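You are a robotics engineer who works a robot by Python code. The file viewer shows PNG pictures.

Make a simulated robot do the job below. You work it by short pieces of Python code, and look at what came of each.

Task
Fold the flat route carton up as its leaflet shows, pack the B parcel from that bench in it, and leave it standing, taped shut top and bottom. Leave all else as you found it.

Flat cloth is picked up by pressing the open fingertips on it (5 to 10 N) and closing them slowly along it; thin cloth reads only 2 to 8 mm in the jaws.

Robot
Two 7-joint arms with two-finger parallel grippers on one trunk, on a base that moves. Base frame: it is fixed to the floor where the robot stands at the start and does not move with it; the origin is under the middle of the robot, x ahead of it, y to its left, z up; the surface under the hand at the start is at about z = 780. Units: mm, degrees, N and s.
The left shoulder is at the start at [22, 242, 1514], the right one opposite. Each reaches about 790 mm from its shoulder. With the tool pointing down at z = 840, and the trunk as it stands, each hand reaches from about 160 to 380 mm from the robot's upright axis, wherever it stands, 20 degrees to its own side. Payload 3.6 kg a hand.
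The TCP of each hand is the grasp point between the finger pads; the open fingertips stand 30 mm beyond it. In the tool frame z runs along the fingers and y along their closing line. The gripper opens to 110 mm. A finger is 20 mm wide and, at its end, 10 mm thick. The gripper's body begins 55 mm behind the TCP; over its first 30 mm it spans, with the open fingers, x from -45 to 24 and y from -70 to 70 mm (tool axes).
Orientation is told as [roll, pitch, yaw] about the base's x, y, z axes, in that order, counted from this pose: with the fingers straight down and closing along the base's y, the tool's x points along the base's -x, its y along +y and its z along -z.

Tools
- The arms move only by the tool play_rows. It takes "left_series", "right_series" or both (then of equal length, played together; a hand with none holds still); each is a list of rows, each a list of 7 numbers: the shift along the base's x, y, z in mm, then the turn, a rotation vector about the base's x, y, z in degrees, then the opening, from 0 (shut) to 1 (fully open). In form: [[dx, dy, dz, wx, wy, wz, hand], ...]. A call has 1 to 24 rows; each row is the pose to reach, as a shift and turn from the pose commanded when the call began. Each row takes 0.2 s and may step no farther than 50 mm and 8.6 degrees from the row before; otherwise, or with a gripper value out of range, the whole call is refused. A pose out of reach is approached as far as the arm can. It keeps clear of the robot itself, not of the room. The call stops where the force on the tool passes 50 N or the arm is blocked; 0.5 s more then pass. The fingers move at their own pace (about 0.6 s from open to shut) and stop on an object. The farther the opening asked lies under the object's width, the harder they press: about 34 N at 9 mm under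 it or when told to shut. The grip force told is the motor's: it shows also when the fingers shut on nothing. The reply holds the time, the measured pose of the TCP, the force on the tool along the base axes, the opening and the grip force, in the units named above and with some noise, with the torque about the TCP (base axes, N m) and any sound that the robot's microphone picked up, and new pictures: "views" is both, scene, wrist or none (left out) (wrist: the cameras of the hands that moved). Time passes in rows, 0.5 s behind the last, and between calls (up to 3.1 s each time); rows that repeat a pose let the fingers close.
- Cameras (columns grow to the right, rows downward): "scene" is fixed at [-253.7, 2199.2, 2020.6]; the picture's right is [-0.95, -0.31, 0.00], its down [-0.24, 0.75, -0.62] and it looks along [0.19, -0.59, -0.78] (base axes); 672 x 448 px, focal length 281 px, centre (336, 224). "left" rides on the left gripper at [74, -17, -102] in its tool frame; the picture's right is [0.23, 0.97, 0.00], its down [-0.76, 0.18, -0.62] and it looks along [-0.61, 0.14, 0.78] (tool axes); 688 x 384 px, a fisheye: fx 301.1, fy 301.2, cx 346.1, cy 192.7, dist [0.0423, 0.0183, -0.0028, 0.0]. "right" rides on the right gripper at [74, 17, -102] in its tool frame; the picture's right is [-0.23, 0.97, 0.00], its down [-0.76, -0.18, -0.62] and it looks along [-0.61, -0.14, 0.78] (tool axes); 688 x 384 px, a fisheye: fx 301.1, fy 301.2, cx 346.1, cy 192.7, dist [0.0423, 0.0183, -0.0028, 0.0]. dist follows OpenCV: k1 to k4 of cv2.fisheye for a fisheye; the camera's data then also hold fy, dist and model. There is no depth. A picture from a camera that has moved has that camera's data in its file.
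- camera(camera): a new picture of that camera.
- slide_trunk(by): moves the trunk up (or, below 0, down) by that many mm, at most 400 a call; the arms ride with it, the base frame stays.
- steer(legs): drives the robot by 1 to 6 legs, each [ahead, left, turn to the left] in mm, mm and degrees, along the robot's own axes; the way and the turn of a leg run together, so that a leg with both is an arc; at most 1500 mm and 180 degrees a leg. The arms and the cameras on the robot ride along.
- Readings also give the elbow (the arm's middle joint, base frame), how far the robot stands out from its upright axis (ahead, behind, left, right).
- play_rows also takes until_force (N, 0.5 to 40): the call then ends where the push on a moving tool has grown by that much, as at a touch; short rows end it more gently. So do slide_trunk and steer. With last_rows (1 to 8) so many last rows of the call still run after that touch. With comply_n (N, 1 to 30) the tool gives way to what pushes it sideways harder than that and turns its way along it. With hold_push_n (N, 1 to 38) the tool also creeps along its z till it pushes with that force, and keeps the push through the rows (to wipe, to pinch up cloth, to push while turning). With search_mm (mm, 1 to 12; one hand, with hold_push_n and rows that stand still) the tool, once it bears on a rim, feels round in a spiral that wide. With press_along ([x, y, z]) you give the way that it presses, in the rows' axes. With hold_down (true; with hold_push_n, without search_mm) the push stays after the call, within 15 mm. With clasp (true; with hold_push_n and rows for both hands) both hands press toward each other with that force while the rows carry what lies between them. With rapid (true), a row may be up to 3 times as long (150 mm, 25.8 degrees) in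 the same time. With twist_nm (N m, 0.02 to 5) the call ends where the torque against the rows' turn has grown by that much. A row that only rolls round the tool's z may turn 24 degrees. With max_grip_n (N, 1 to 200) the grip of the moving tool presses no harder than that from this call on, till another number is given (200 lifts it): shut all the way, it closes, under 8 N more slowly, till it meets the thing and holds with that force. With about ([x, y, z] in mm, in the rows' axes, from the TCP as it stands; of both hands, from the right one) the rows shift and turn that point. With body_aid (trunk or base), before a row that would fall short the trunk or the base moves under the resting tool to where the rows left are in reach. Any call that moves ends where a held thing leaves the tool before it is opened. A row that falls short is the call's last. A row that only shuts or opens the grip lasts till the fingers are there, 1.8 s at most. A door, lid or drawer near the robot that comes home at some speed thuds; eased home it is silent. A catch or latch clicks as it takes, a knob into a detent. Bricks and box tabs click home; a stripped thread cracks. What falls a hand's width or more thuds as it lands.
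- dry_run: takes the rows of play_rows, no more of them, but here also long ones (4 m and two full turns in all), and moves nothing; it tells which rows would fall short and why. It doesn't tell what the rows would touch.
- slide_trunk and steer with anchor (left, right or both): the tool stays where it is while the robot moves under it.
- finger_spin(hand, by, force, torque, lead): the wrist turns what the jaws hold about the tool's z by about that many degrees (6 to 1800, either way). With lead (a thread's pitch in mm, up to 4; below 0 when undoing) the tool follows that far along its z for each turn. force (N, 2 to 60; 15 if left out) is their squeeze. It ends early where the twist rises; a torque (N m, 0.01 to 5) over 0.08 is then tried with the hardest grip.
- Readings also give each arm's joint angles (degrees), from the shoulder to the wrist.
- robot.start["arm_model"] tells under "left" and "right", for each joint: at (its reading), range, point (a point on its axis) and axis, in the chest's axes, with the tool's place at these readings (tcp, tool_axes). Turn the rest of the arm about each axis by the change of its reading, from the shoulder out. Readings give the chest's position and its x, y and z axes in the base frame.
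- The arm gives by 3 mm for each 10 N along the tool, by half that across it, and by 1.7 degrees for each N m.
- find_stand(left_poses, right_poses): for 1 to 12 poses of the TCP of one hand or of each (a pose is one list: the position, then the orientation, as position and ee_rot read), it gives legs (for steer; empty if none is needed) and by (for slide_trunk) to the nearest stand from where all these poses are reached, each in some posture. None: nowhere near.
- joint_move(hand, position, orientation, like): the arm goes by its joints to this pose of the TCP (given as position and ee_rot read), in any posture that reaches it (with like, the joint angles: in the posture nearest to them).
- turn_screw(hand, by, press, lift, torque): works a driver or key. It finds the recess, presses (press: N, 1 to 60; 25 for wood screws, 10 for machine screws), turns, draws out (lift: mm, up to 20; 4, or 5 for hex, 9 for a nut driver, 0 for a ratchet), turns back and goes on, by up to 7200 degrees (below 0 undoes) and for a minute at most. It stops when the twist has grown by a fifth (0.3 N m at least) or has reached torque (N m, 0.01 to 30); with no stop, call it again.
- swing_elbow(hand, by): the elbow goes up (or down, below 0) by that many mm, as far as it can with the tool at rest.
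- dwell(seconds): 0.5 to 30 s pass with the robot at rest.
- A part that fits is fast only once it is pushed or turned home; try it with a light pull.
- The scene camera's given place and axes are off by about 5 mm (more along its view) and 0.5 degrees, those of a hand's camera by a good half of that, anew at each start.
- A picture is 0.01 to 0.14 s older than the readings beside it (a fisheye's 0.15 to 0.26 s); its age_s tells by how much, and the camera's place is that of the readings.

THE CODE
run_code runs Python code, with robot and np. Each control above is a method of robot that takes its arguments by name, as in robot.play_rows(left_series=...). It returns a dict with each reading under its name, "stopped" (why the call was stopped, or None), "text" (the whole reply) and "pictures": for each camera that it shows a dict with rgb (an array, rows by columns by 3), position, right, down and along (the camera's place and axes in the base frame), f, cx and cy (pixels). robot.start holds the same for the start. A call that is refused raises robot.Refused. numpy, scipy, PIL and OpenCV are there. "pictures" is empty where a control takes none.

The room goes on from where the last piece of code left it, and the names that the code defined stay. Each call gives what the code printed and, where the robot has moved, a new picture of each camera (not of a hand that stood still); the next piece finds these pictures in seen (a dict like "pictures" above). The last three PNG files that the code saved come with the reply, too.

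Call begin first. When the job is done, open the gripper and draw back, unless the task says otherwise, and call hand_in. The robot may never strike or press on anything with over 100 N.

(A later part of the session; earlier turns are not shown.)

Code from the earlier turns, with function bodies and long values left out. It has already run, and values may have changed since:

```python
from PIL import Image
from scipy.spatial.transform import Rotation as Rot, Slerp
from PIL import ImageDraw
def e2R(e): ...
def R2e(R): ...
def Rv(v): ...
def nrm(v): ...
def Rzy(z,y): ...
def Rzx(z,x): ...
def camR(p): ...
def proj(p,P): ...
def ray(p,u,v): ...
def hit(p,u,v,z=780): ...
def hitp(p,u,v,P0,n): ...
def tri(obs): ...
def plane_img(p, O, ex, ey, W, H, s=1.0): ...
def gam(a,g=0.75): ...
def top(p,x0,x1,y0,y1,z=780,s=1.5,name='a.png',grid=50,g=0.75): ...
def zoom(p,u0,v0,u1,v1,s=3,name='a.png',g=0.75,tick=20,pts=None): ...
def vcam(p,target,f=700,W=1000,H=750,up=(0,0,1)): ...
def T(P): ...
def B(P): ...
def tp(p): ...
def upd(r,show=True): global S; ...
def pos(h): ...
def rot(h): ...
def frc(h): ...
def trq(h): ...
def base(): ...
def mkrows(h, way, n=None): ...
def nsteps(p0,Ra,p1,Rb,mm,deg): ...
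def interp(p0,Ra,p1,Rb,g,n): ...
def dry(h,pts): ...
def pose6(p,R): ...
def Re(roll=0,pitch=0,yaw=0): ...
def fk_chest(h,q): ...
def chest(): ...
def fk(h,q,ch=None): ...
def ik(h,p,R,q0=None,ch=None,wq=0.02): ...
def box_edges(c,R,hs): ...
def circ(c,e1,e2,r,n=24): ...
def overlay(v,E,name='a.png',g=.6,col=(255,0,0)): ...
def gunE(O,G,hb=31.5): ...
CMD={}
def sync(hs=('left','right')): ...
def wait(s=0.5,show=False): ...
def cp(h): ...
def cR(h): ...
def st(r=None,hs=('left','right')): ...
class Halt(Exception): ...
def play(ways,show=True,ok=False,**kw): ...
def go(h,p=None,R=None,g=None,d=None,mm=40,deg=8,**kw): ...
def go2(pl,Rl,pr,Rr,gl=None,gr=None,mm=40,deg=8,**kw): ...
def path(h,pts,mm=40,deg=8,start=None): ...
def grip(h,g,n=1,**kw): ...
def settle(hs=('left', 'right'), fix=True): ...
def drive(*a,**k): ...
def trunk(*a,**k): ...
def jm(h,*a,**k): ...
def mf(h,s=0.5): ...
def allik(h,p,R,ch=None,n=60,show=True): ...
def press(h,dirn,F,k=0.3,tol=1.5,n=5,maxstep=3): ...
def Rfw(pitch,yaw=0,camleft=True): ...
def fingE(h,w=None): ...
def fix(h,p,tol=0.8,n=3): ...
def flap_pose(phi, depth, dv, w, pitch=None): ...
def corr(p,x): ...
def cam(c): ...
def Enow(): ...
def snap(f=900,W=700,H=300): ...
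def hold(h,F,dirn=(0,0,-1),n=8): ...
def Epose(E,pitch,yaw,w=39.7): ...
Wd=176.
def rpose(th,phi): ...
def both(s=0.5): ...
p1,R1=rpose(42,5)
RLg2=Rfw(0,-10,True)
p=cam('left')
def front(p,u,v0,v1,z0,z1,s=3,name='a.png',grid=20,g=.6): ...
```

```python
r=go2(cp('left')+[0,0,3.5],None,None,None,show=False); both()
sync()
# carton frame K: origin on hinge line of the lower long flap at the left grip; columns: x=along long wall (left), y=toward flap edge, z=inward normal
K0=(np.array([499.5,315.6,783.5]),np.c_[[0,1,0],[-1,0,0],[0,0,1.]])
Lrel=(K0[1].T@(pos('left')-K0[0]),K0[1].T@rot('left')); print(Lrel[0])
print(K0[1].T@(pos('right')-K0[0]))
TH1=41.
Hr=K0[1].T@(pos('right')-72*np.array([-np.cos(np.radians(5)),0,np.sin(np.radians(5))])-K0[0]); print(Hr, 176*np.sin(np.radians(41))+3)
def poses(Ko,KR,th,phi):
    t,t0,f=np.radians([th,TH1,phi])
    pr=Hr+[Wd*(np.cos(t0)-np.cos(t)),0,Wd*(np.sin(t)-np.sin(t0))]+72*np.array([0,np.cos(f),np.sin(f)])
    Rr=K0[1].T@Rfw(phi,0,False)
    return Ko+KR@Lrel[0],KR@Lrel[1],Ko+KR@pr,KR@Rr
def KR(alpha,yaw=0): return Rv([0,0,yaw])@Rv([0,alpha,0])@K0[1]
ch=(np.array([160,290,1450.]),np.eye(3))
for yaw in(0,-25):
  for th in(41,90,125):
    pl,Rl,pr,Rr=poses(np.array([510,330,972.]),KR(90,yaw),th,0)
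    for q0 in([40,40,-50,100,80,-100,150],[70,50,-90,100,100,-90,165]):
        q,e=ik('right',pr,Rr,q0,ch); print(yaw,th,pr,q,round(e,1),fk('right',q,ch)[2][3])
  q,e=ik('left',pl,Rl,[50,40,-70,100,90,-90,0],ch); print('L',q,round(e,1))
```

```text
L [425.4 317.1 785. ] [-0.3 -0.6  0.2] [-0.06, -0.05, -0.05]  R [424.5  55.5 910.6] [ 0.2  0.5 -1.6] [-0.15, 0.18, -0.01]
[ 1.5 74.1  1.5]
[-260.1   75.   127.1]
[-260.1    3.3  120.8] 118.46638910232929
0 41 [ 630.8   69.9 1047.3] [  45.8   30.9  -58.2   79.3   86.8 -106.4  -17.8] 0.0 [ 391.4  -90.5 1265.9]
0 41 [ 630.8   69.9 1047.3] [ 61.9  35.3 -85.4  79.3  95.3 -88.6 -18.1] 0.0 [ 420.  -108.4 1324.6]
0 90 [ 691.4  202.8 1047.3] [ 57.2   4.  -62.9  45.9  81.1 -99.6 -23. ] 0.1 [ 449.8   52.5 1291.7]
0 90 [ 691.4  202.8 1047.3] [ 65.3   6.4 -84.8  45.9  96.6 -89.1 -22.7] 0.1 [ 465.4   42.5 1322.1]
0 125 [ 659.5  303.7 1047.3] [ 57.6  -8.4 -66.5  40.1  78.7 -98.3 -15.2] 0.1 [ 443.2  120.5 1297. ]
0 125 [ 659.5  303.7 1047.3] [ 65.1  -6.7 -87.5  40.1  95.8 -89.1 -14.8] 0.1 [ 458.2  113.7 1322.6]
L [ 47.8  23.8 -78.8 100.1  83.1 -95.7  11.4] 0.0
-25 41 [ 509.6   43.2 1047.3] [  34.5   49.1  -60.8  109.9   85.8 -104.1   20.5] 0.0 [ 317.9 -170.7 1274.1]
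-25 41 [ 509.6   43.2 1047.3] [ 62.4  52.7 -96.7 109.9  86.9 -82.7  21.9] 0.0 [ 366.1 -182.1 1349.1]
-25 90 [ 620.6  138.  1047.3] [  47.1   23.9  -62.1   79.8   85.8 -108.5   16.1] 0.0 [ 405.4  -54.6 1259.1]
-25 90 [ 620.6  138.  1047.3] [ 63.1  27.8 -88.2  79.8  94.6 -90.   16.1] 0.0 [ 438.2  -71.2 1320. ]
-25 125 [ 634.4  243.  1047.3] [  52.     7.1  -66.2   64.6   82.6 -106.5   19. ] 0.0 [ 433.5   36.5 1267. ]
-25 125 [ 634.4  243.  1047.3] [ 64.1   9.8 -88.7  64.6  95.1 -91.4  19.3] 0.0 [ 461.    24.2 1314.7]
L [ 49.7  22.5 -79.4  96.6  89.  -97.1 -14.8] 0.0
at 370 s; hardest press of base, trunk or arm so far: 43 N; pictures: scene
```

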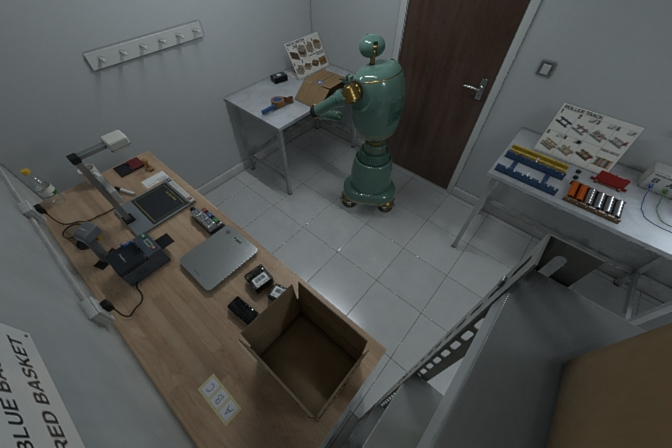

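```python
r=trunk(200); both()
def Know():
    KRm=rot('left')@Lrel[1].T; return pos('left')-KRm@Lrel[0],KRm
print(Know()[0], Know()[1].T@(pos('right')-Know()[0]))
```

```text
L [424.5 316.7 983.8] z [0.99, -0.17, 0.0] y [-0.0, 0.0, 1.0] F [0.2 1.1 0.2] M [-0.03, 0.01, -0.06] w 2.7 g 34.0
R [ 425.6   55.1 1110.4] z [1.0, 0.01, -0.08] y [-0.08, -0.0, -1.0] F [ 1.  -0.7 -1.7] M [-0.16, 0.16, 0.09] w 2.9 g 34.2
base [-109.4  289.4] head 0.2 chest [ -89.2  288.6 1323.7] travel [-438.0, 325.0]
left q [31.9, 15.0, -70.1, 81.3, -49.5, -60.2, 29.3] elbow [  83.5  584.6 1058.3]
right q [18.3, 38.4, -35.9, 116.6, -16.2, -55.5, -6.7] elbow [  18.4 -131.  1083.5]
L [424.5 316.8 983.7] [-0.3  1.2 -0.2] [-0.04, 0.01, -0.05]  R [ 424.7   56.  1109.2] [ 0.5 -1.5 -0.8] [-0.13, 0.11, 0.06]
[498.6 315.  982.3] [-259.    72.7  127.4]
at 374 s; hardest press of base, trunk or arm so far: 43 N; pictures: scene, right, left
```

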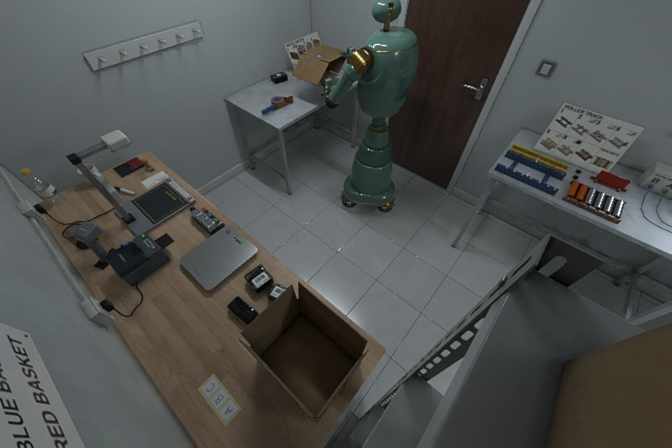

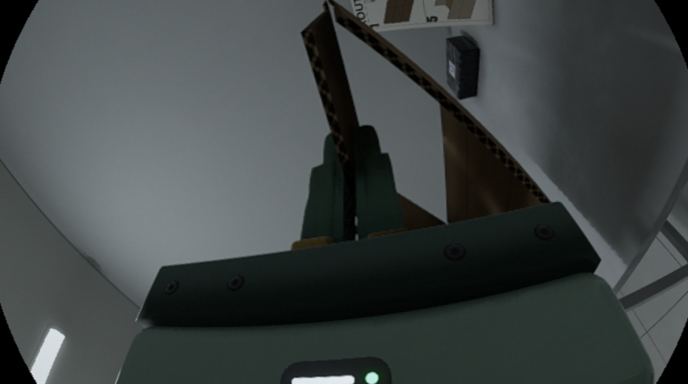

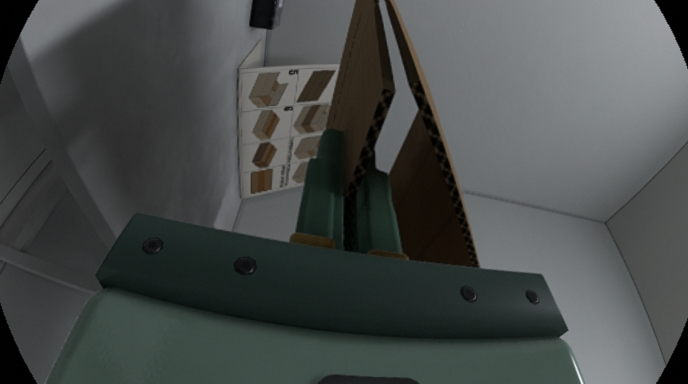

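```python
r=trunk(120)
def kway(s0,s1,n):
    # state: (u,v,z,alpha,yaw,theta,phi)
    L=[];R=[]
    for i in range(1,n+1):
        s=np.array(s0,float)+(np.array(s1,float)-s0)*i/n
        pl,Rl,pr,Rr=poses(s[:3],KR(s[3],s[4]),s[5],s[6]); L.append((pl,Rl,0.));R.append((pr,Rr,0.))
    return {'left':L,'right':R}
def dryw(ways):
    a={}
    for h,w in ways.items():
        p0,Rr=CMD[h]; idx=np.unique(np.linspace(0,len(w)-1,min(24,len(w))).round().astype(int))
        a[h+'_series']=[[float(x) for x in list(B(np.array(w[i][0])-p0))+list(B(Rot.from_matrix(w[i][1]@Rr.T).as_rotvec(degrees=True)))+[w[i][2]]] for i in idx]
    r=robot.dry_run(**a); print(r['text']); return r['text'].startswith('every row is in reach')
s0=np.r_[Know()[0],0,0,41,5]; s1=np.array([260,330,1005,90,0,45,0.])
w=kway(s0,s1,24)
if dryw(w):
    r=play(w); both(); base(); KS=s1
```

```text
L [ 424.4  317.3 1103. ] z [0.98, -0.17, 0.0] y [-0.0, 0.0, 1.0] F [ 0.4  0.4 -0.5] M [-0.07, 0.01, -0.13] w 2.7 g 34.5
R [ 424.7   55.5 1228.9] z [1.0, 0.01, -0.08] y [-0.08, 0.0, -1.0] F [-0.6 -0.4 -1.2] M [-0.09, 0.15, 0.21] w 2.9 g 33.9
base [-109.4  289.4] head 0.2 chest [-104.4  287.9 1444.5] travel [-558.0, 205.0]
left q [17.6, 5.6, -46.6, 78.0, -70.1, -39.0, 17.5] elbow [  22.   542.2 1153.4]
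right q [11.9, 28.7, -25.4, 113.5, -13.9, -47.7, -23.1] elbow [  -2.3  -92.1 1174.5]
every row is in reach
L [ 260.9  330.5 1079.1] z [0.0, -0.16, -0.99] y [1.0, 0.0, 0.0] F [-0.4  2.5 -1.3] M [0.14, 0.09, 0.01] w 2.6 g 33.6
R [ 389.    77.  1080.3] z [0.0, 0.0, -1.0] y [-1.0, 0.0, 0.0] F [ 1.1 -2.7  0.6] M [0.08, 0.02, 0.01] w 2.9 g 34.4
L [ 260.8  330.6 1079.1] [-1.2  2.6 -1.3] [0.1, 0.05, -0.01]  R [ 388.8   76.9 1080.3] [ 1.1 -3.   0.4] [0.12, 0.0, 0.01]
base [-109.4  289.4] head 0.2 chest [-104.8  287.2 1444.5] travel [-558.0, 205.0]
left q [30.8, 12.5, -48.3, 101.8, 85.0, -130.4, 13.1] elbow [  83.   576.5 1182.7]
right q [36.8, 12.3, -22.6, 77.6, 75.4, -136.4, -18.8] elbow [ 120.   -10.1 1214.8]
at 383 s; hardest press of base, trunk or arm so far: 43 N; pictures: scene, right, left
```

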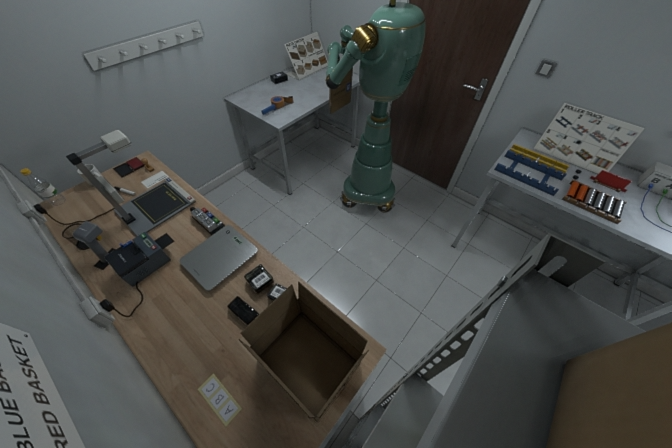

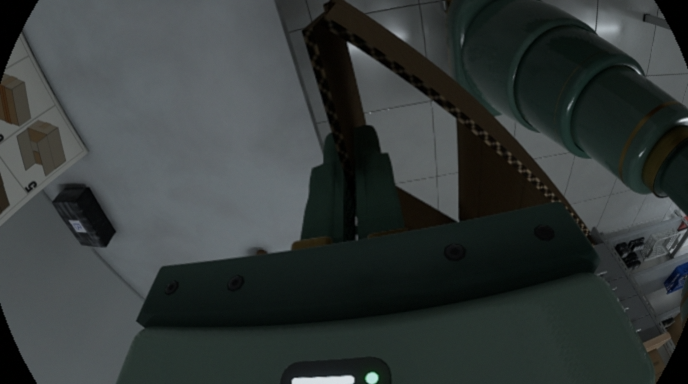

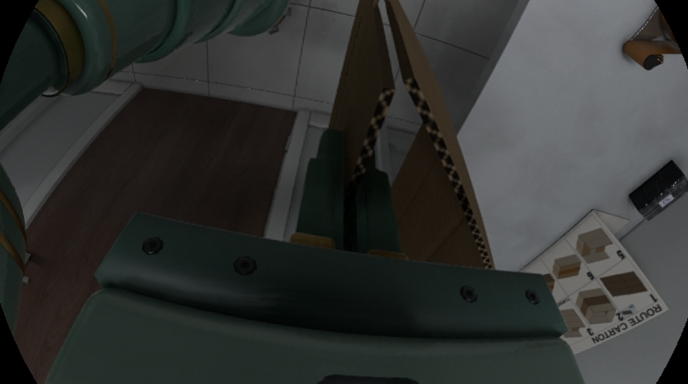

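```python
s1=np.array([255,320,1045,90,0,45,0.]); r=play(kway(KS,s1,4),show=False); KS=s1
r=drive(155,290,0)
Ko,KRm=Know(); print(Ko,KRm.T@(pos('right')-Ko))
KS=np.r_[Ko,90,0,45,0]
def kgo(n=None,show=True,**ch):
    global KS
    s1=KS.copy()
    for k,v in ch.items(): s1[['u','v','z','al','yaw','th','phi'].index(k)]=v
    n=n or int(max(1,np.ceil(np.abs(s1-KS)/[10,10,10,3,3,3,3]).max()))
    r=play(kway(KS,s1,n),show=False); KS=s1
    if show: print(round(KS[5]),end=' '); return both()
s1=KS.copy(); s1[:2]=(510,290); s1[5]=125; 
if dryw(kway(KS,s1,24)):
    kgo(u=510,v=290)
    for th in(55,65,75,90,100,110): 
        a,b=kgo(th=th)
        if np.linalg.norm(b)>12: break
base()
```

```text
L [ 521.6  324.7 1120.2] z [0.0, -0.16, -0.99] y [1.0, 0.01, 0.0] F [-1.4  3.5 -1.6] M [0.08, 0.07, 0.0] w 2.6 g 34.4
R [ 651.6   73.2 1120.9] z [-0.0, 0.01, -1.0] y [-1.0, -0.0, 0.0] F [ 1.5 -3.1 -0.6] M [0.11, 0.02, -0.01] w 2.9 g 34.1
base [153.4 291.8] head 0.5 chest [ 160.1  287.9 1446. ] travel [-559.0, 205.0]
left q [36.3, 13.0, -51.0, 105.7, 95.3, -137.0, 24.2] elbow [ 372.8  582.7 1205.8]
right q [38.7, 14.9, -22.9, 83.2, 88.7, -148.8, -6.9] elbow [ 387.9  -21.2 1220.2]
[ 518.8  324.6 1046.1] [-250.8   78.4  131.4]
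every row is in reach
45 L [ 512.   288.6 1118.1] [-3.4  4.5 -1.2] [0.1, 0.16, -0.16]  R [ 639.4   36.6 1120.1] [ 3.5 -4.8  0.8] [0.11, -0.08, -0.07]
55 L [ 512.2  289.5 1118.5] [-3.9  4.1 -1.3] [0.08, 0.18, -0.15]  R [ 660.    60.8 1121.3] [ 3.8 -4.1 -0.2] [0.09, -0.16, -0.05]
65 L [ 511.7  288.  1116.9] [-4.7  3.4 -0.9] [0.03, 0.24, -0.14]  R [ 675.2   87.5 1122.7] [ 4.4 -3.6 -0.1] [0.01, -0.24, -0.13]
75 L [ 511.5  287.8 1116.7] [-4.6  2.3 -1.5] [0.09, 0.31, -0.22]  R [ 684.6  116.4 1119.7] [ 4.7 -2.5  0.4] [0.04, -0.21, -0.15]
90 L [ 511.7  287.8 1118.2] [-3.9  0.8 -1.3] [0.05, 0.26, -0.15]  R [ 691.3  162.8 1121.6] [ 4.4 -1.2 -0.3] [-0.03, -0.23, -0.1]
100 L [ 511.4  287.6 1118.2] [-4.9  0.6 -1.1] [0.01, 0.3, -0.21]  R [ 687.6  193.  1121.9] [ 5.  -0.2 -0.6] [-0.04, -0.32, -0.2]
110 L [ 511.5  287.4 1118.1] [-4.4 -0.6 -0.9] [0.11, 0.31, -0.19]  R [ 680.5  224.  1120.9] [ 4.3  0.6 -0.2] [-0.05, -0.24, -0.14]
base [153.3 291.9] head 0.5 chest [ 159.5  289.1 1443.8] travel [-559.0, 205.0]
left q [37.1, 8.0, -53.8, 102.6, 93.4, -135.9, 26.0] elbow [ 374.9  551.5 1203. ]
right q [51.9, -0.7, -38.5, 61.8, 76.5, -131.0, -6.9] elbow [ 440.4   68.1 1266.7]
at 400 s; hardest press of base, trunk or arm so far: 43 N; pictures: scene, right, left
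```

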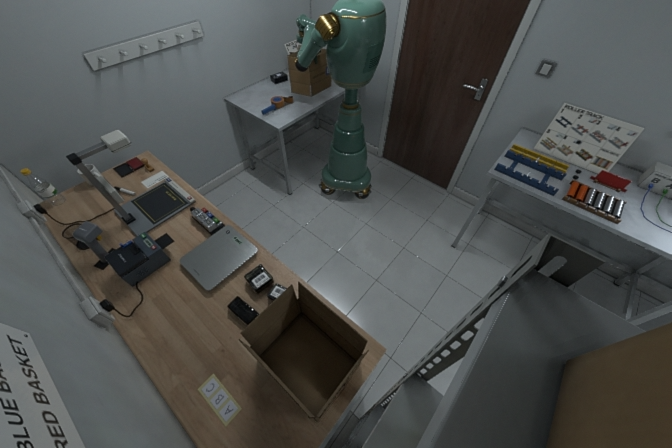

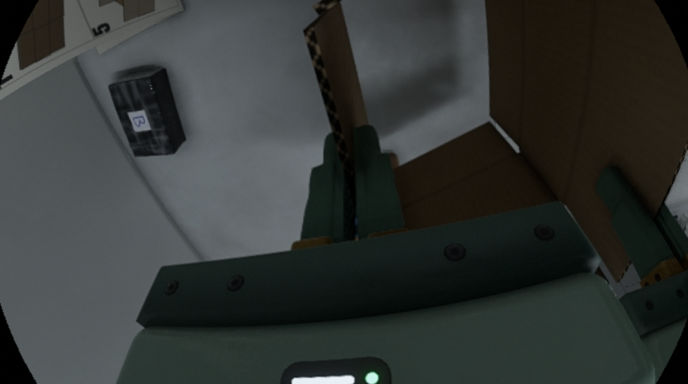

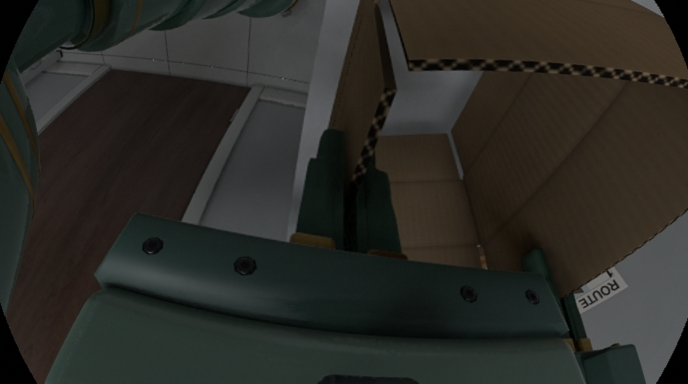

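```python
Hr=Hr+[0,0,3.]
def tang(s=2):
    r=wait(s); f=(T(r['right_mean force'])-T(r['left_mean force']))/2; t=np.radians(KS[5])
    print('th',KS[5],'tang %.2f rad %.2f'%(f[0]*np.cos(t)+f[1]*np.sin(t),f[0]*np.sin(t)-f[1]*np.cos(t)))
for th in(113,105,98,90,84):
    kgo(th=th,show=False); tang()
```

```text
th 113.0 tang -0.93 rad 2.52
th 105.0 tang -0.48 rad 3.18
th 98.0 tang -0.36 rad 3.02
th 90.0 tang -0.00 rad 3.29
th 84.0 tang -0.22 rad 3.73
at 414 s; hardest press of base, trunk or arm so far: 43 N; pictures: scene, right
```

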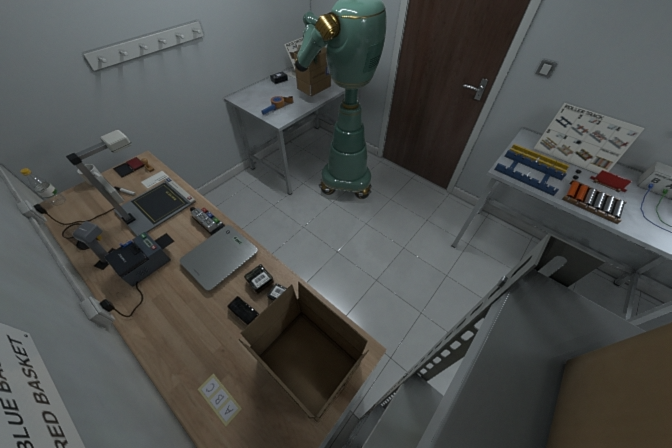

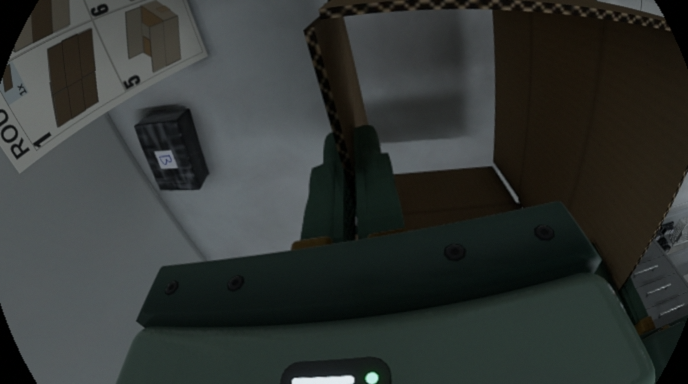

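```python
Hr=Hr+[0,0,2.]
kgo(th=90,z=985)
s1=KS.copy(); s1[2]=965
r=play(kway(KS,s1,10),until_force=2.5); both()
r=go2(None,None,None,None,gr=0.3); both()
r=go('right',d=(0,0,70),mm=20)
r=go('right',(600,210,1230),Re(0,0,0),g=1)
p=cam('right'); top(p,460,760,50,420,z=1060,s=3.2,grid=20,g=.6)
```

```text
90 L [ 512.9  291.6 1059.7] [-0.8  0.4 -1.3] [0.13, 0.1, -0.05]  R [ 695.2  163.6 1059.8] [ 0.6 -0.  -0.1] [-0.07, 0.02, 0.03]
L [ 512.3  289.4 1047.9] z [0.0, -0.17, -0.98] y [1.0, 0.0, 0.0] F [-0.5 -0.  -1. ] M [0.14, 0.06, -0.07] w 2.6 g 33.7
R [ 695.   161.6 1050.3] z [0.0, -0.01, -1.0] y [-1.0, -0.0, -0.0] F [ 0.4 -0.4  0. ] M [-0.04, 0.01, -0.02] w 2.9 g 34.2
STOPPED: stopped in row 7 (right hand): the force on the tool changed by as much as was asked; the commanded pose now lies on the row's line, as far along as the tool got
  off left [ 0.8 -2.1  8.8] mm 0.2 deg
  off right [-1.4 -1.2 10. ] mm 0.5 deg
L [ 512.2  289.6 1048. ] [-1.   0.4 -1.7] [0.16, 0.09, -0.05]  R [ 694.8  161.9 1050.5] [ 1.3 -0.6  0. ] [-0.05, 0.08, -0.01]
L [ 512.3  289.7 1048.2] z [0.0, -0.17, -0.98] y [1.0, 0.0, 0.0] F [ 0.   0.4 -0.1] M [0.04, 0.09, 0.0] w 2.6 g 34.0
R [ 694.2  163.3 1051.8] z [0.0, -0.01, -1.0] y [-1.0, -0.0, -0.0] F [ 0.7 -0.8 -0.1] M [0.04, 0.02, -0.03] w 32.8 g 0.1
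L [ 512.3  289.7 1048.2] [ 0.   0.3 -0.8] [-0.02, 0.02, 0.02]  R [ 694.3  163.2 1051.8] [ 0.3  0.2 -0.1] [0.02, 0.01, 0.0]
R [ 693.6  162.7 1120.9] z [0.01, -0.01, -1.0] y [-1.0, -0.0, -0.01] F [-0.8 -0.1 -0.2] M [-0.02, 0.02, 0.0] w 32.8 g 0.1
R [ 601.2  211.2 1232.2] z [0.0, -0.0, -1.0] y [0.0, 1.0, 0.0] F [ 0.5 -0.2  0.2] M [0.0, -0.03, 0.01] w 110.1 g 0.1
at 424 s; hardest press of base, trunk or arm so far: 43 N; pictures: scene, right, left, a.png
```

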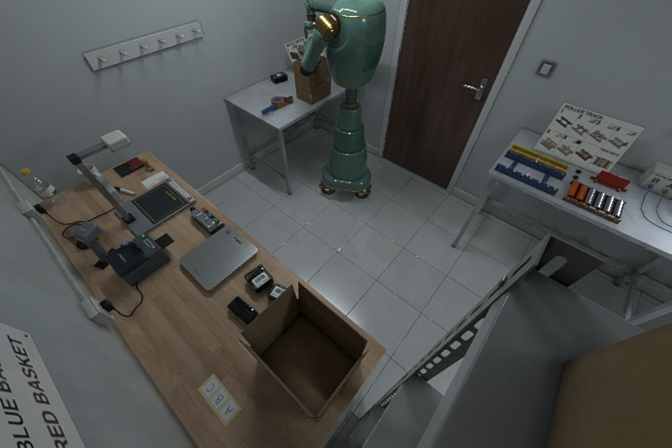

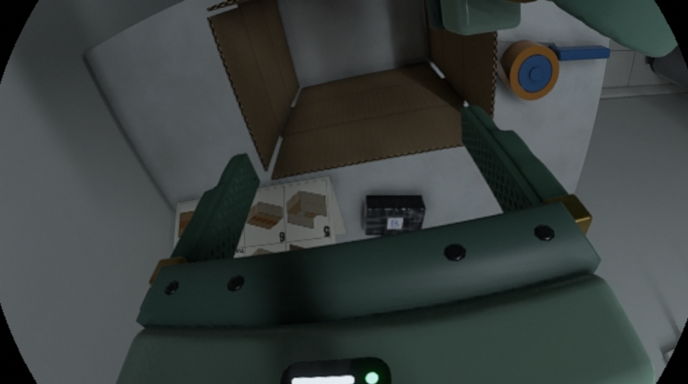

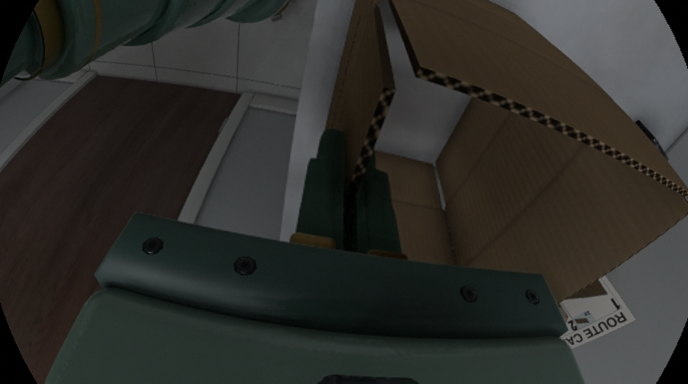

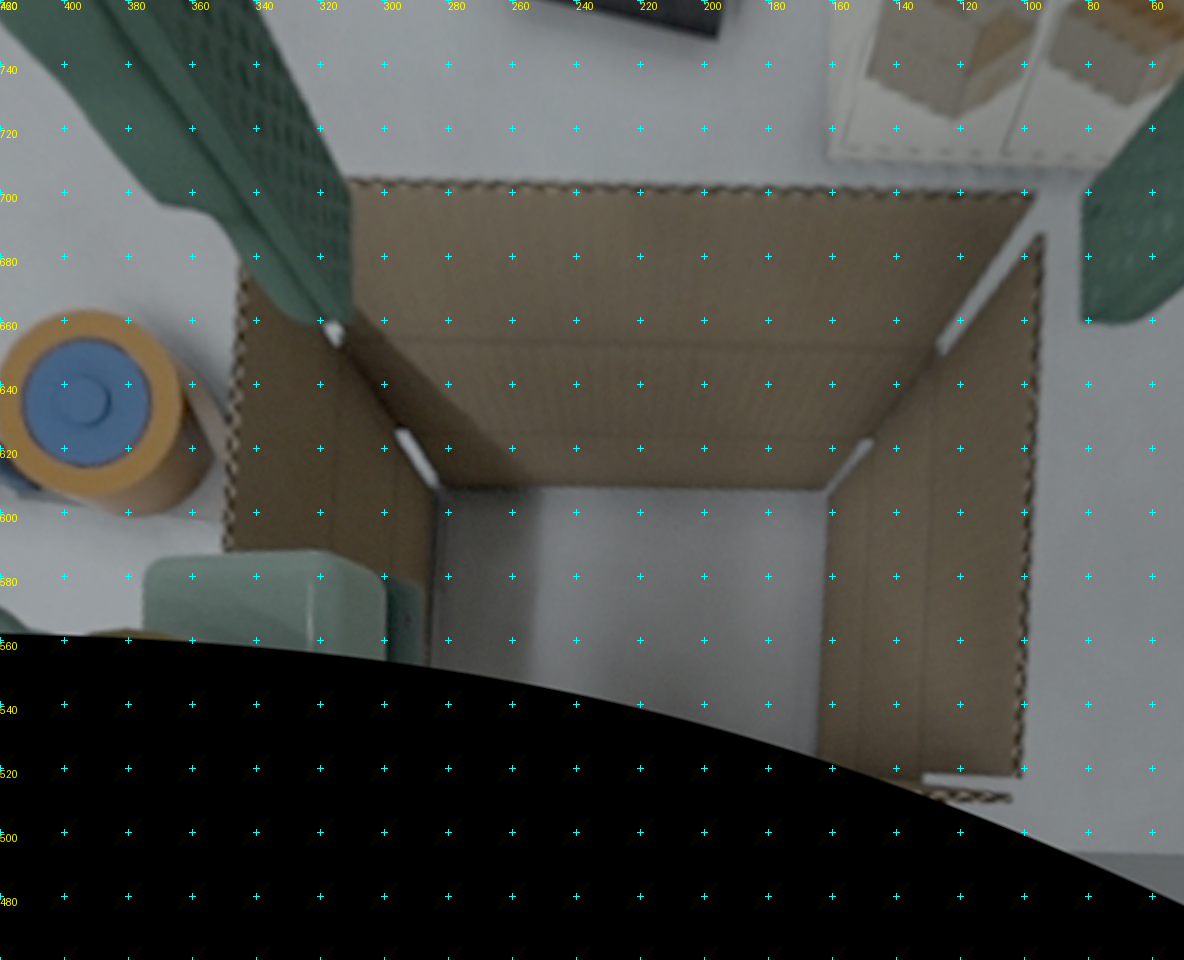

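```python
r=go('left',d=(0,0,-2),mm=1); print(mf('left',1))
r=grip('left',0.25,n=2)
r=go('left',d=(0,10,70),mm=15)
r=go('left',(560,520,1180),Rzy((0,-0.5,-0.866),(1,0,0)),g=0.6)
r=go('right',(535,200,1250),Re(0,0,0),g=1); wait()
p1=cam('right'); top(p1,460,760,50,420,z=1060,s=3.2,grid=20,g=.6)
p2=cam('left')
def cartonE(c,yaw,z0,L=252,W=182,H=102,fl=(0,0,0,0),legs=True):
    # c: centre (u,v); z0: height of lower hinge line; fl: fold angles near,far,right,left
    Y=Rv([0,0,yaw]); O=np.array([c[0],c[1],0.]); P=lambda a,b,z:O+Y@[a,b,z]
    E=box_edges(P(0,0,z0+H/2),Y,(W/2,L/2,H/2))
    if legs: E+=box_edges(P(0,0,z0-44.5),Y,(W/2,L/2,44.5))
    for (ax,s),g in zip([(0,-1),(0,1),(1,-1),(1,1)],fl):
        if g is None: continue
        g=np.radians(g)
        if ax==0: q=[P(s*(W/2-1.5-r*np.sin(g)),t*(L/2-3),z0+H+r*np.cos(g)) for r,t in[(0,-1),(89,-1),(89,1),(0,1)]]
        else: q=[P(t*(W/2-5),s*(L/2-1.5-r*np.sin(g)),z0+H-4+r*np.cos(g)) for r,t in[(0,-1),(89,-1),(89,1),(0,1)]]
        E+=list(zip(q[:-1],q[1:]))
    return E
overlay(vcam(p2,(600,300,950),f=600,W=1100,H=900),cartonE((602,224),-1.5,869.5),'b.png')
base()
```

```text
L [ 510.7  290.  1048.4] z [0.0, -0.17, -0.98] y [1.0, 0.0, 0.0] F [ 0.3  0.7 -1.3] M [-0.06, 0.01, 0.0] w 2.6 g 34.6
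  off left [-1.6  0.5  2.5] mm 0.1 deg
[-0.4  0.1 -0.5]
L [ 511.2  290.  1048.1] z [0.0, -0.17, -0.98] y [1.0, 0.0, 0.0] F [ 1.   0.3 -0.2] M [-0.01, 0.04, 0.0] w 27.9 g 0.1
L [ 511.7  301.3 1116.1] z [0.0, -0.17, -0.98] y [1.0, 0.0, 0.0] F [-1.   0.6 -0.3] M [0.04, -0.02, 0.01] w 27.9 g 0.0
L [ 562.   518.4 1182.7] z [-0.01, -0.5, -0.87] y [1.0, -0.01, -0.0] F [ 0.4 -0.6  0. ] M [0.02, -0.01, 0.0] w 65.8 g 0.1
  off left [ 2.  -1.6  2.7] mm 0.4 deg
R [ 539.   201.2 1250.8] z [0.01, 0.0, -1.0] y [-0.0, 1.0, 0.0] F [0.1 0.1 0.1] M [0.04, 0.04, 0.0] w 110.1 g 0.0
  off right [4.  1.2 0.8] mm 0.4 deg
base [153.3 291.9] head 0.5 chest [ 159.1  288.2 1444.4] travel [-559.0, 204.0]
left q [27.7, 37.3, -17.8, 106.6, 119.7, -126.8, -9.1] elbow [ 313.9  713.9 1232.7]
right q [74.6, 27.6, -71.7, 110.9, 128.4, -132.2, 128.4] elbow [ 461.3  -67.7 1371.4]
at 431 s; hardest press of base, trunk or arm so far: 43 N; pictures: scene, right, left, a.png, b.png
```

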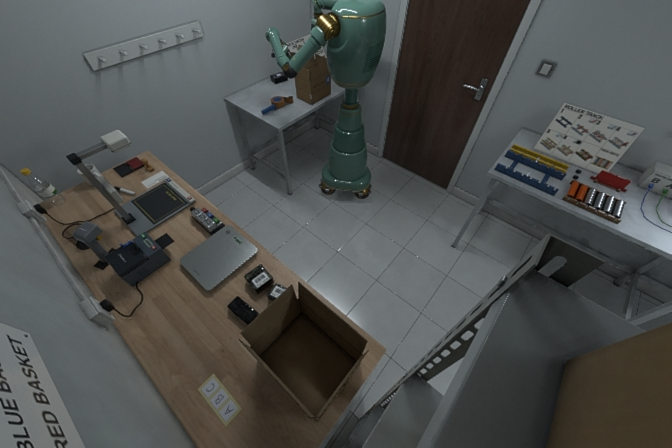

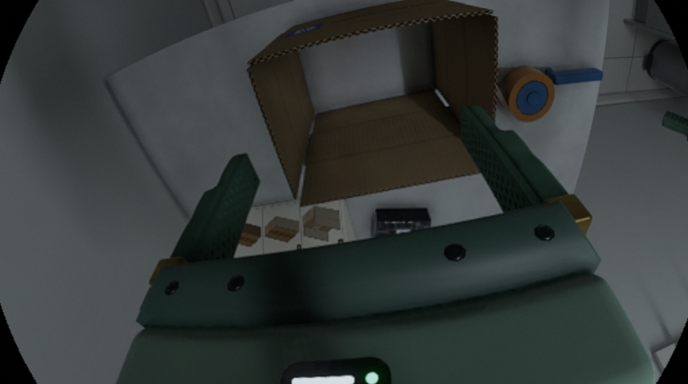

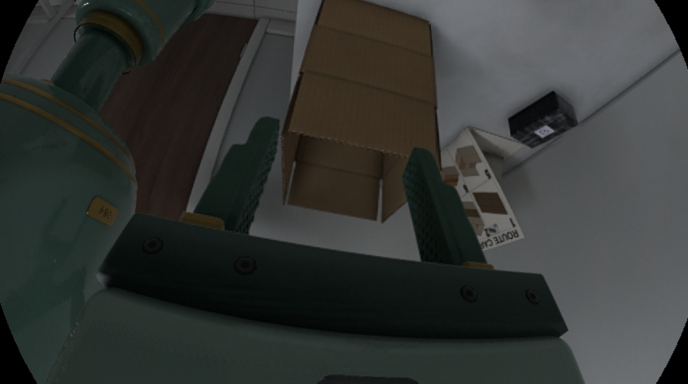

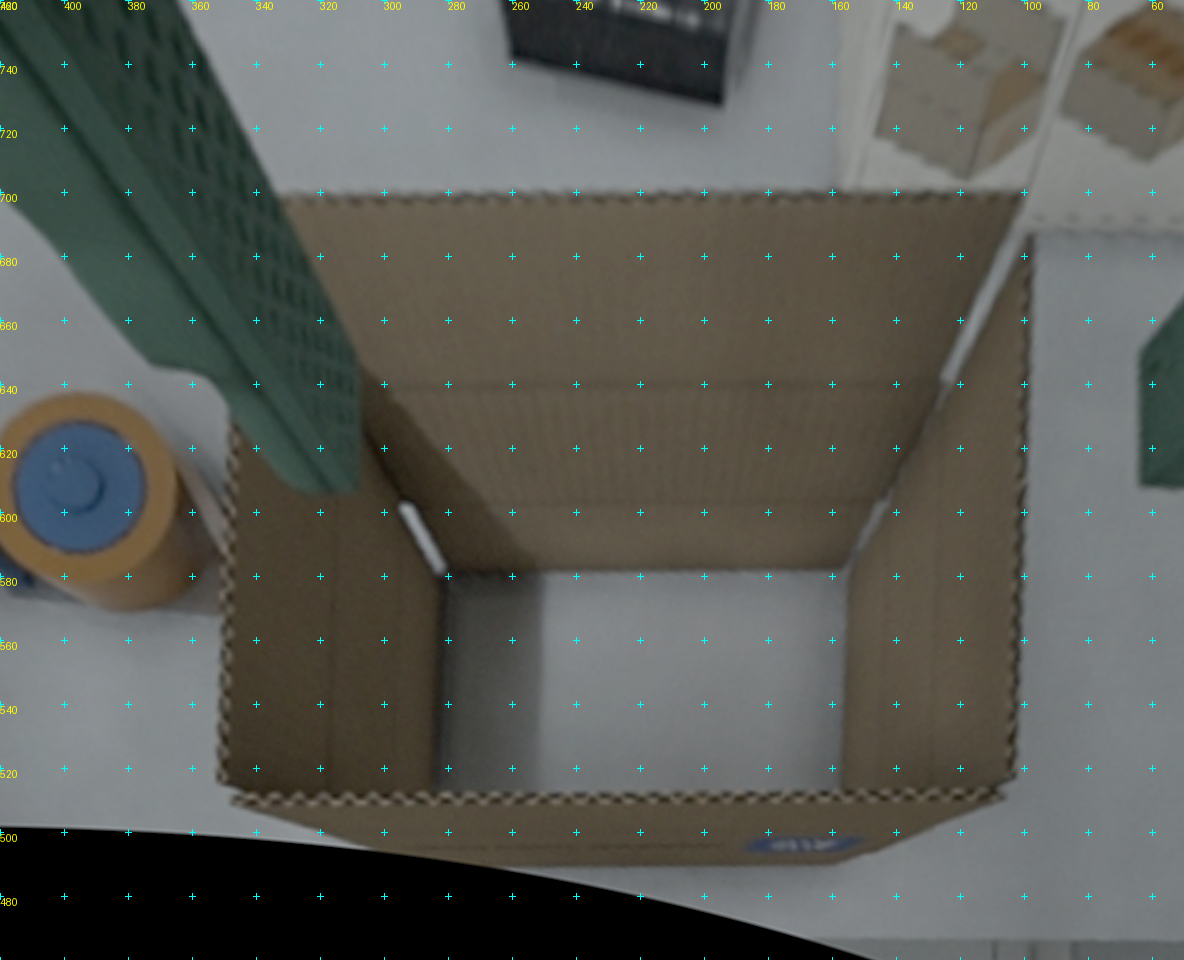

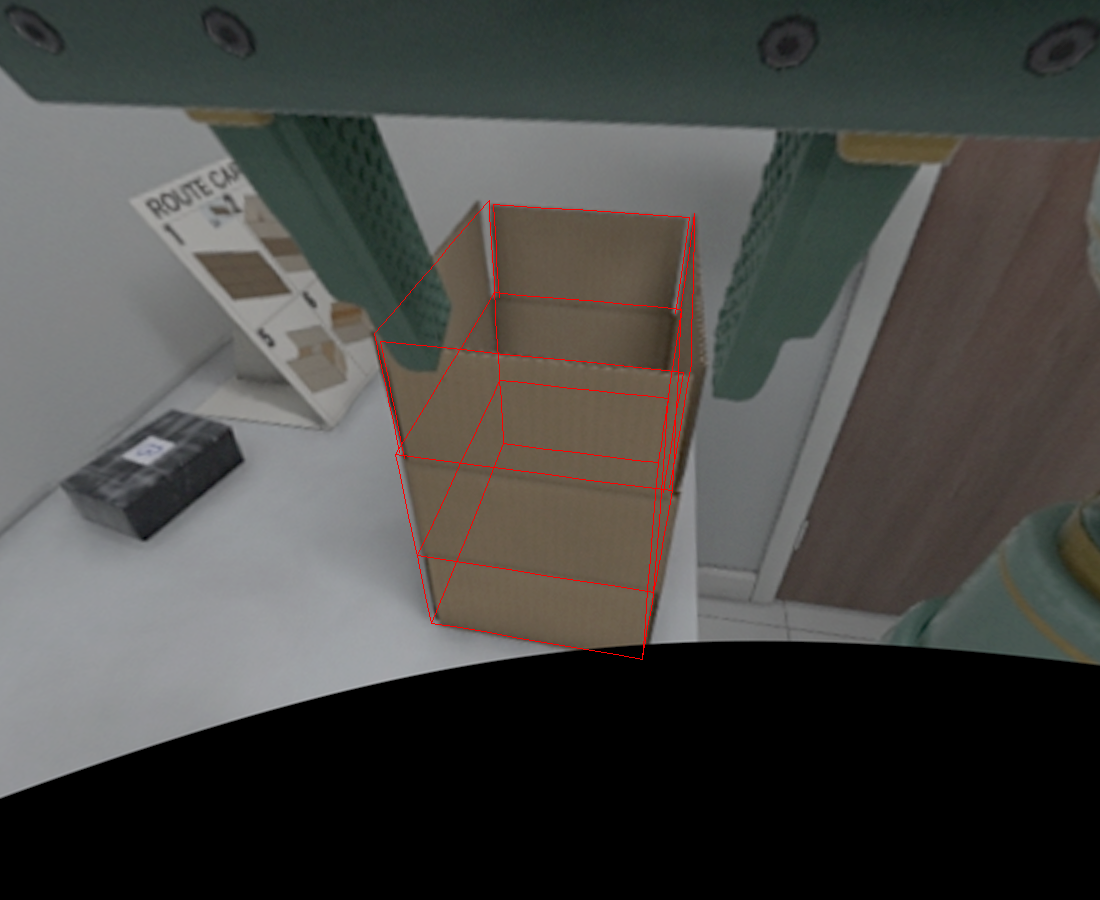

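```python
def tip_on(Pc,n,R,gap=0.):
    # TCP so that the fingertip block touches plane (Pc,n) with its middle over Pc
    d=9*abs(R[:,2]@n)+10*abs(R[:,0]@n)-1
    return np.array(Pc)+n*(d+gap)-R[:,2]*21
def short_pose(c,yaw,zh,s,g,tilt,r=58,gap=0.):
    # s=+1 left flap, -1 right flap
    Y=Rv([0,0,yaw]); g_,t=np.radians([g,tilt])
    Hh=np.array([c[0],c[1],zh])+Y@[0,s*124.5,0]
    d=Y@[0,-s*np.sin(g_),np.cos(g_)]; n=Y@[0,s*np.cos(g_),np.sin(g_)]
    R=Y@Rzy((0,-s*np.sin(t),-np.cos(t)),(s,0,0))
    return tip_on(Hh+d*r+n*1.5,n,R,gap),R
def shortway(c,yaw,zh,g0,g1,step=4,grip_=0.6,**k):
    n=int(np.ceil(abs(g1-g0)/step)); W={'left':[],'right':[]}
    for g in np.linspace(g0,g1,n+1)[1:]:
        tilt=np.interp(g,[0,40,115],[45,40,20])
        for h,s in(('left',1),('right',-1)): W[h].append(short_pose(c,yaw,zh,s,g,tilt,**k)+(grip_,))
    return W
C1=(600,224.5);Y1=0.;ZH=967.5
pl,Rl=short_pose(C1,Y1,ZH,1,0,45,gap=25); pr,Rr=short_pose(C1,Y1,ZH,-1,0,45,gap=25); print(pl,pr)
r=play({'right':path('right',[((580,60,1200),Re(0,0,45),0.6),(pr+[0,-20,90],Rr)])})
r=go2(pl,Rl,pr,Rr,gl=.6,gr=.6,mm=25); settle(); base()
dryw(shortway(C1,Y1,ZH,0,115))
```

```text
[ 600.   402.8 1040.3] [ 600.    46.2 1040.3]
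R [ 600.5   26.7 1130. ] z [-0.0, 0.71, -0.7] y [-1.0, -0.0, -0.0] F [ 0.9 -0.1  0.1] M [0.02, -0.02, 0.01] w 65.5 g 0.1
L [ 598.5  402.3 1041. ] z [-0.0, -0.71, -0.7] y [1.0, -0.01, 0.0] F [-0.4  0.1  1. ] M [-0.01, -0.0, 0.0] w 65.8 g 0.0
R [ 602.7   49.6 1041.4] z [-0.0, 0.71, -0.71] y [-1.0, 0.0, 0.0] F [0.8 0.4 0.1] M [-0.03, -0.01, -0.01] w 65.5 g 0.2
  off right [2.7 3.4 1.1] mm 0.1 deg
err {'left': array([-1.7, -0.5,  1. ]), 'right': array([2.6, 3.3, 1.3])}
base [153.3 291.9] head 0.5 chest [ 160.   288.4 1446.2] travel [-559.0, 204.0]
left q [21.7, 9.1, -11.4, 78.0, 91.6, -108.1, -44.0] elbow [ 313.1  578.4 1166.3]
right q [21.1, 20.4, -1.3, 73.2, 104.6, -118.0, -50.3] elbow [ 310.1  -61.  1180.2]
every row is in reach
at 438 s; hardest press of base, trunk or arm so far: 43 N; pictures: scene, right, left
```

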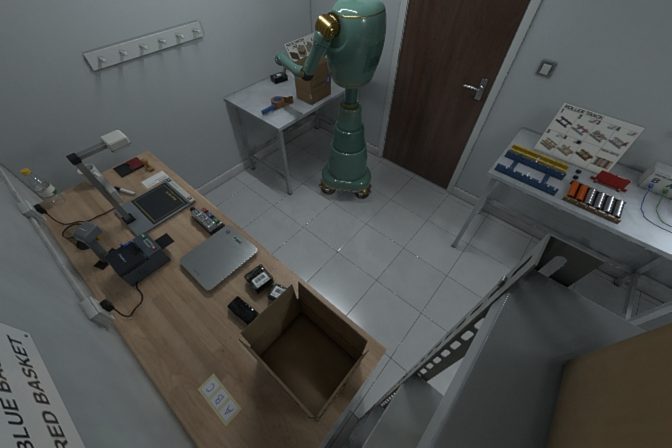

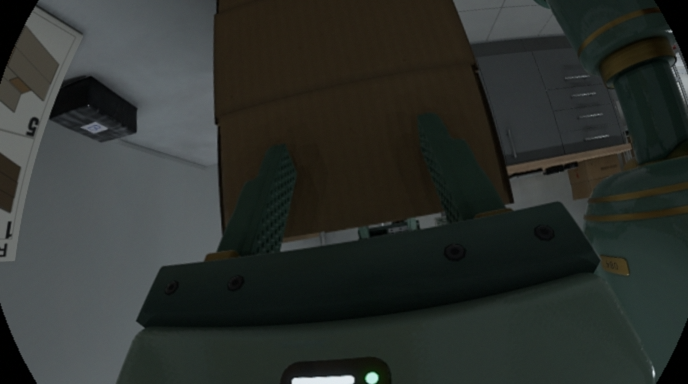

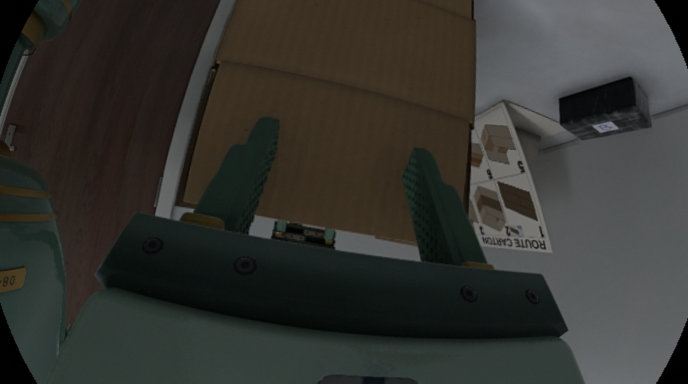

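```python
pl,Rl=short_pose(C1,Y1,ZH,1,0,45); pr,Rr=short_pose(C1,Y1,ZH,-1,0,45)
r=go2(pl,Rl,pr,Rr,mm=6,show=False); both()
for g0,g1 in[(0,15),(15,30),(30,45)]:
    play(shortway(C1,Y1,ZH,g0,g1,step=3),show=False); print(g1,end=' '); both()
def scn(c=(600,225,900),f=2200,name='c.png',E=[]):
    p=cam('scene'); return overlay(vcam(p,c,f=f,W=900,H=700),E,name)
scn()
```

```text
L [ 601.4  379.8 1039.7] [-0.4  0.7 -0.3] [0.02, -0.01, 0.0]  R [ 597.8   68.8 1039.1] [ 0.7 -0.7  0.4] [-0.03, -0.01, -0.03]
15 L [ 603.7  364.1 1042. ] [-0.   4.6 -0.3] [0.07, -0.03, -0.05]  R [ 597.2   84.1 1040.3] [ 0.1 -5.1 -0.8] [-0.1, 0.01, -0.02]
30 L [ 602.   347.5 1039.5] [0.3 5.  0. ] [0.09, 0.0, 0.03]  R [ 596.8   99.1 1040. ] [ 0.6 -4.9  0.2] [-0.04, -0.01, -0.09]
45 L [ 601.6  330.8 1032.8] [-0.1  4.   0.8] [0.06, 0.01, -0.04]  R [ 598.4  117.9 1034.4] [ 0.2 -4.6  0.9] [-0.04, -0.01, 0.02]
at 445 s; hardest press of base, trunk or arm so far: 43 N; pictures: scene, right, left, c.png
```

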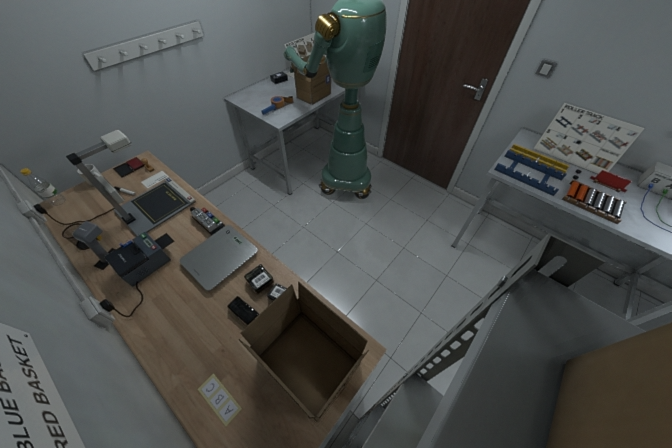

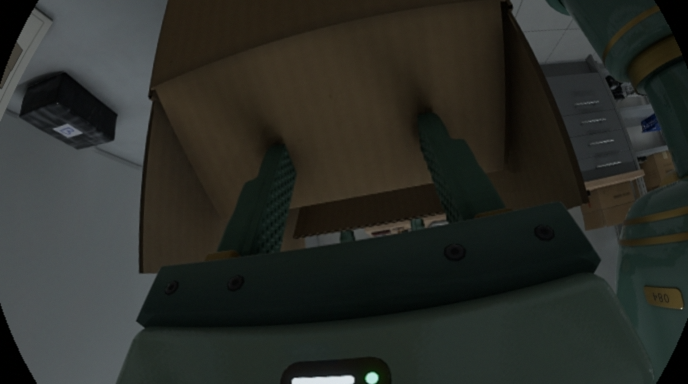

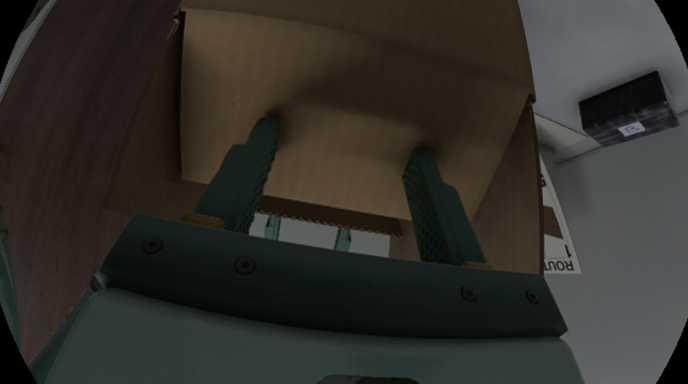

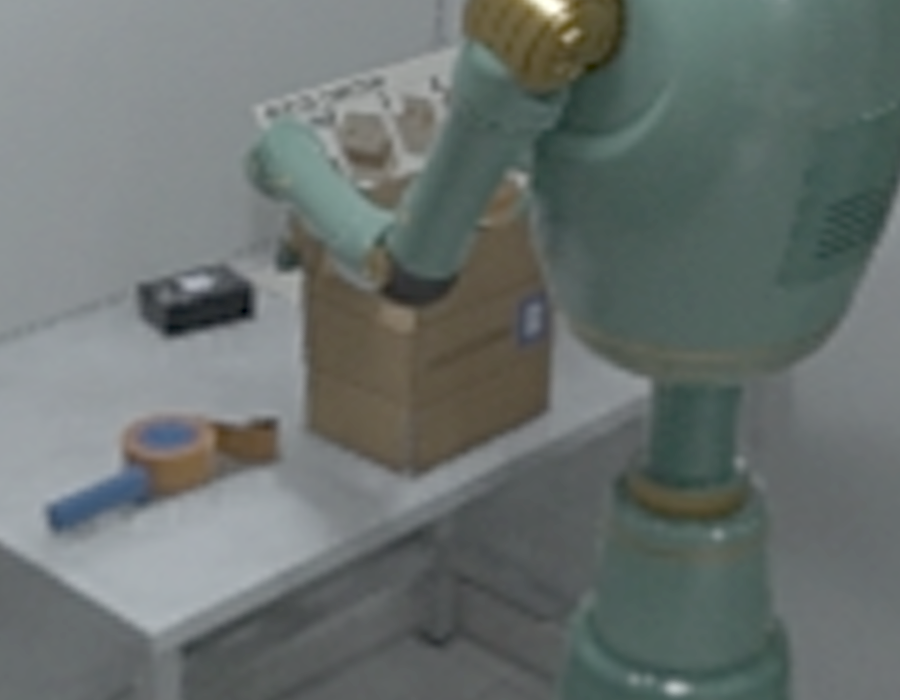

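```python
for g0,g1 in[(45,60),(60,75),(75,90),(90,100),(100,110)]:
    play(shortway(C1,Y1,ZH,g0,g1,step=3),show=False); print(g1,end=' '); a,b=both()
    if max(np.linalg.norm(a),np.linalg.norm(b))>12: break
pl_=cam('left')
for g0,g1 in[(110,100),(100,92),(92,85),(85,78)]:
    play(shortway(C1,Y1,ZH,g0,g1,step=3),show=False); print(g1,end=' '); a,b=both()
Image.fromarray(gam(pl_['rgb'],.6)).save('a.png')
```

```text
60 L [ 601.2  320.  1024.1] [1.  4.5 3.4] [0.11, 0.05, -0.02]  R [ 597.5  131.4 1022.8] [ 0.5 -4.   3.4] [-0.1, 0.0, -0.03]
75 L [ 601.4  308.7 1015.1] [0.4 3.4 3.3] [0.1, -0.07, 0.06]  R [ 598.3  141.1 1013.2] [-0.  -3.4  3.5] [-0.07, 0.04, 0.03]
90 L [602.8 302.5 999.3] [-0.9  1.7  3.6] [0.05, -0.06, 0.04]  R [ 597.6  144.9 1001.7] [ 0.9 -2.   3.8] [-0.05, 0.02, 0.03]
100 L [601.7 299.9 993. ] [-0.3  0.9  3.8] [0.04, -0.02, 0.01]  R [597.4 149.9 991.6] [-0.1 -1.1  3.7] [-0.03, 0.05, 0.07]
110 L [601.6 298.2 982.9] [0.  0.6 3.8] [0.02, -0.12, 0.01]  R [598.9 151.2 982.3] [-0.8 -0.4  3.1] [0.0, 0.12, -0.01]
100 L [599.6 299.3 991. ] [ 0.6 -1.1  2. ] [-0.0, -0.02, -0.05]  R [599.1 149.8 991. ] [-1.3  0.9  1.5] [0.02, 0.04, -0.01]
92 L [601.3 301.  997.1] [-0.5 -0.   1.5] [-0.03, -0.03, -0.03]  R [597.7 146.9 998.3] [0.9 0.7 1.4] [-0.0, 0.01, 0.0]
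85 L [ 602.7  303.2 1005. ] [-0.4  0.2  1.2] [0.02, -0.03, -0.02]  R [ 596.9  144.6 1005.1] [0.2 0.4 0.6] [-0.02, 0.07, -0.01]
78 L [ 602.2  307.6 1011. ] [-0.1 -0.1  0.4] [0.04, -0.01, -0.01]  R [ 597.7  142.7 1008.8] [ 0.4 -0.1  1.1] [0.02, -0.01, -0.01]
at 461 s; hardest press of base, trunk or arm so far: 43 N; pictures: scene, right, left, a.png
```

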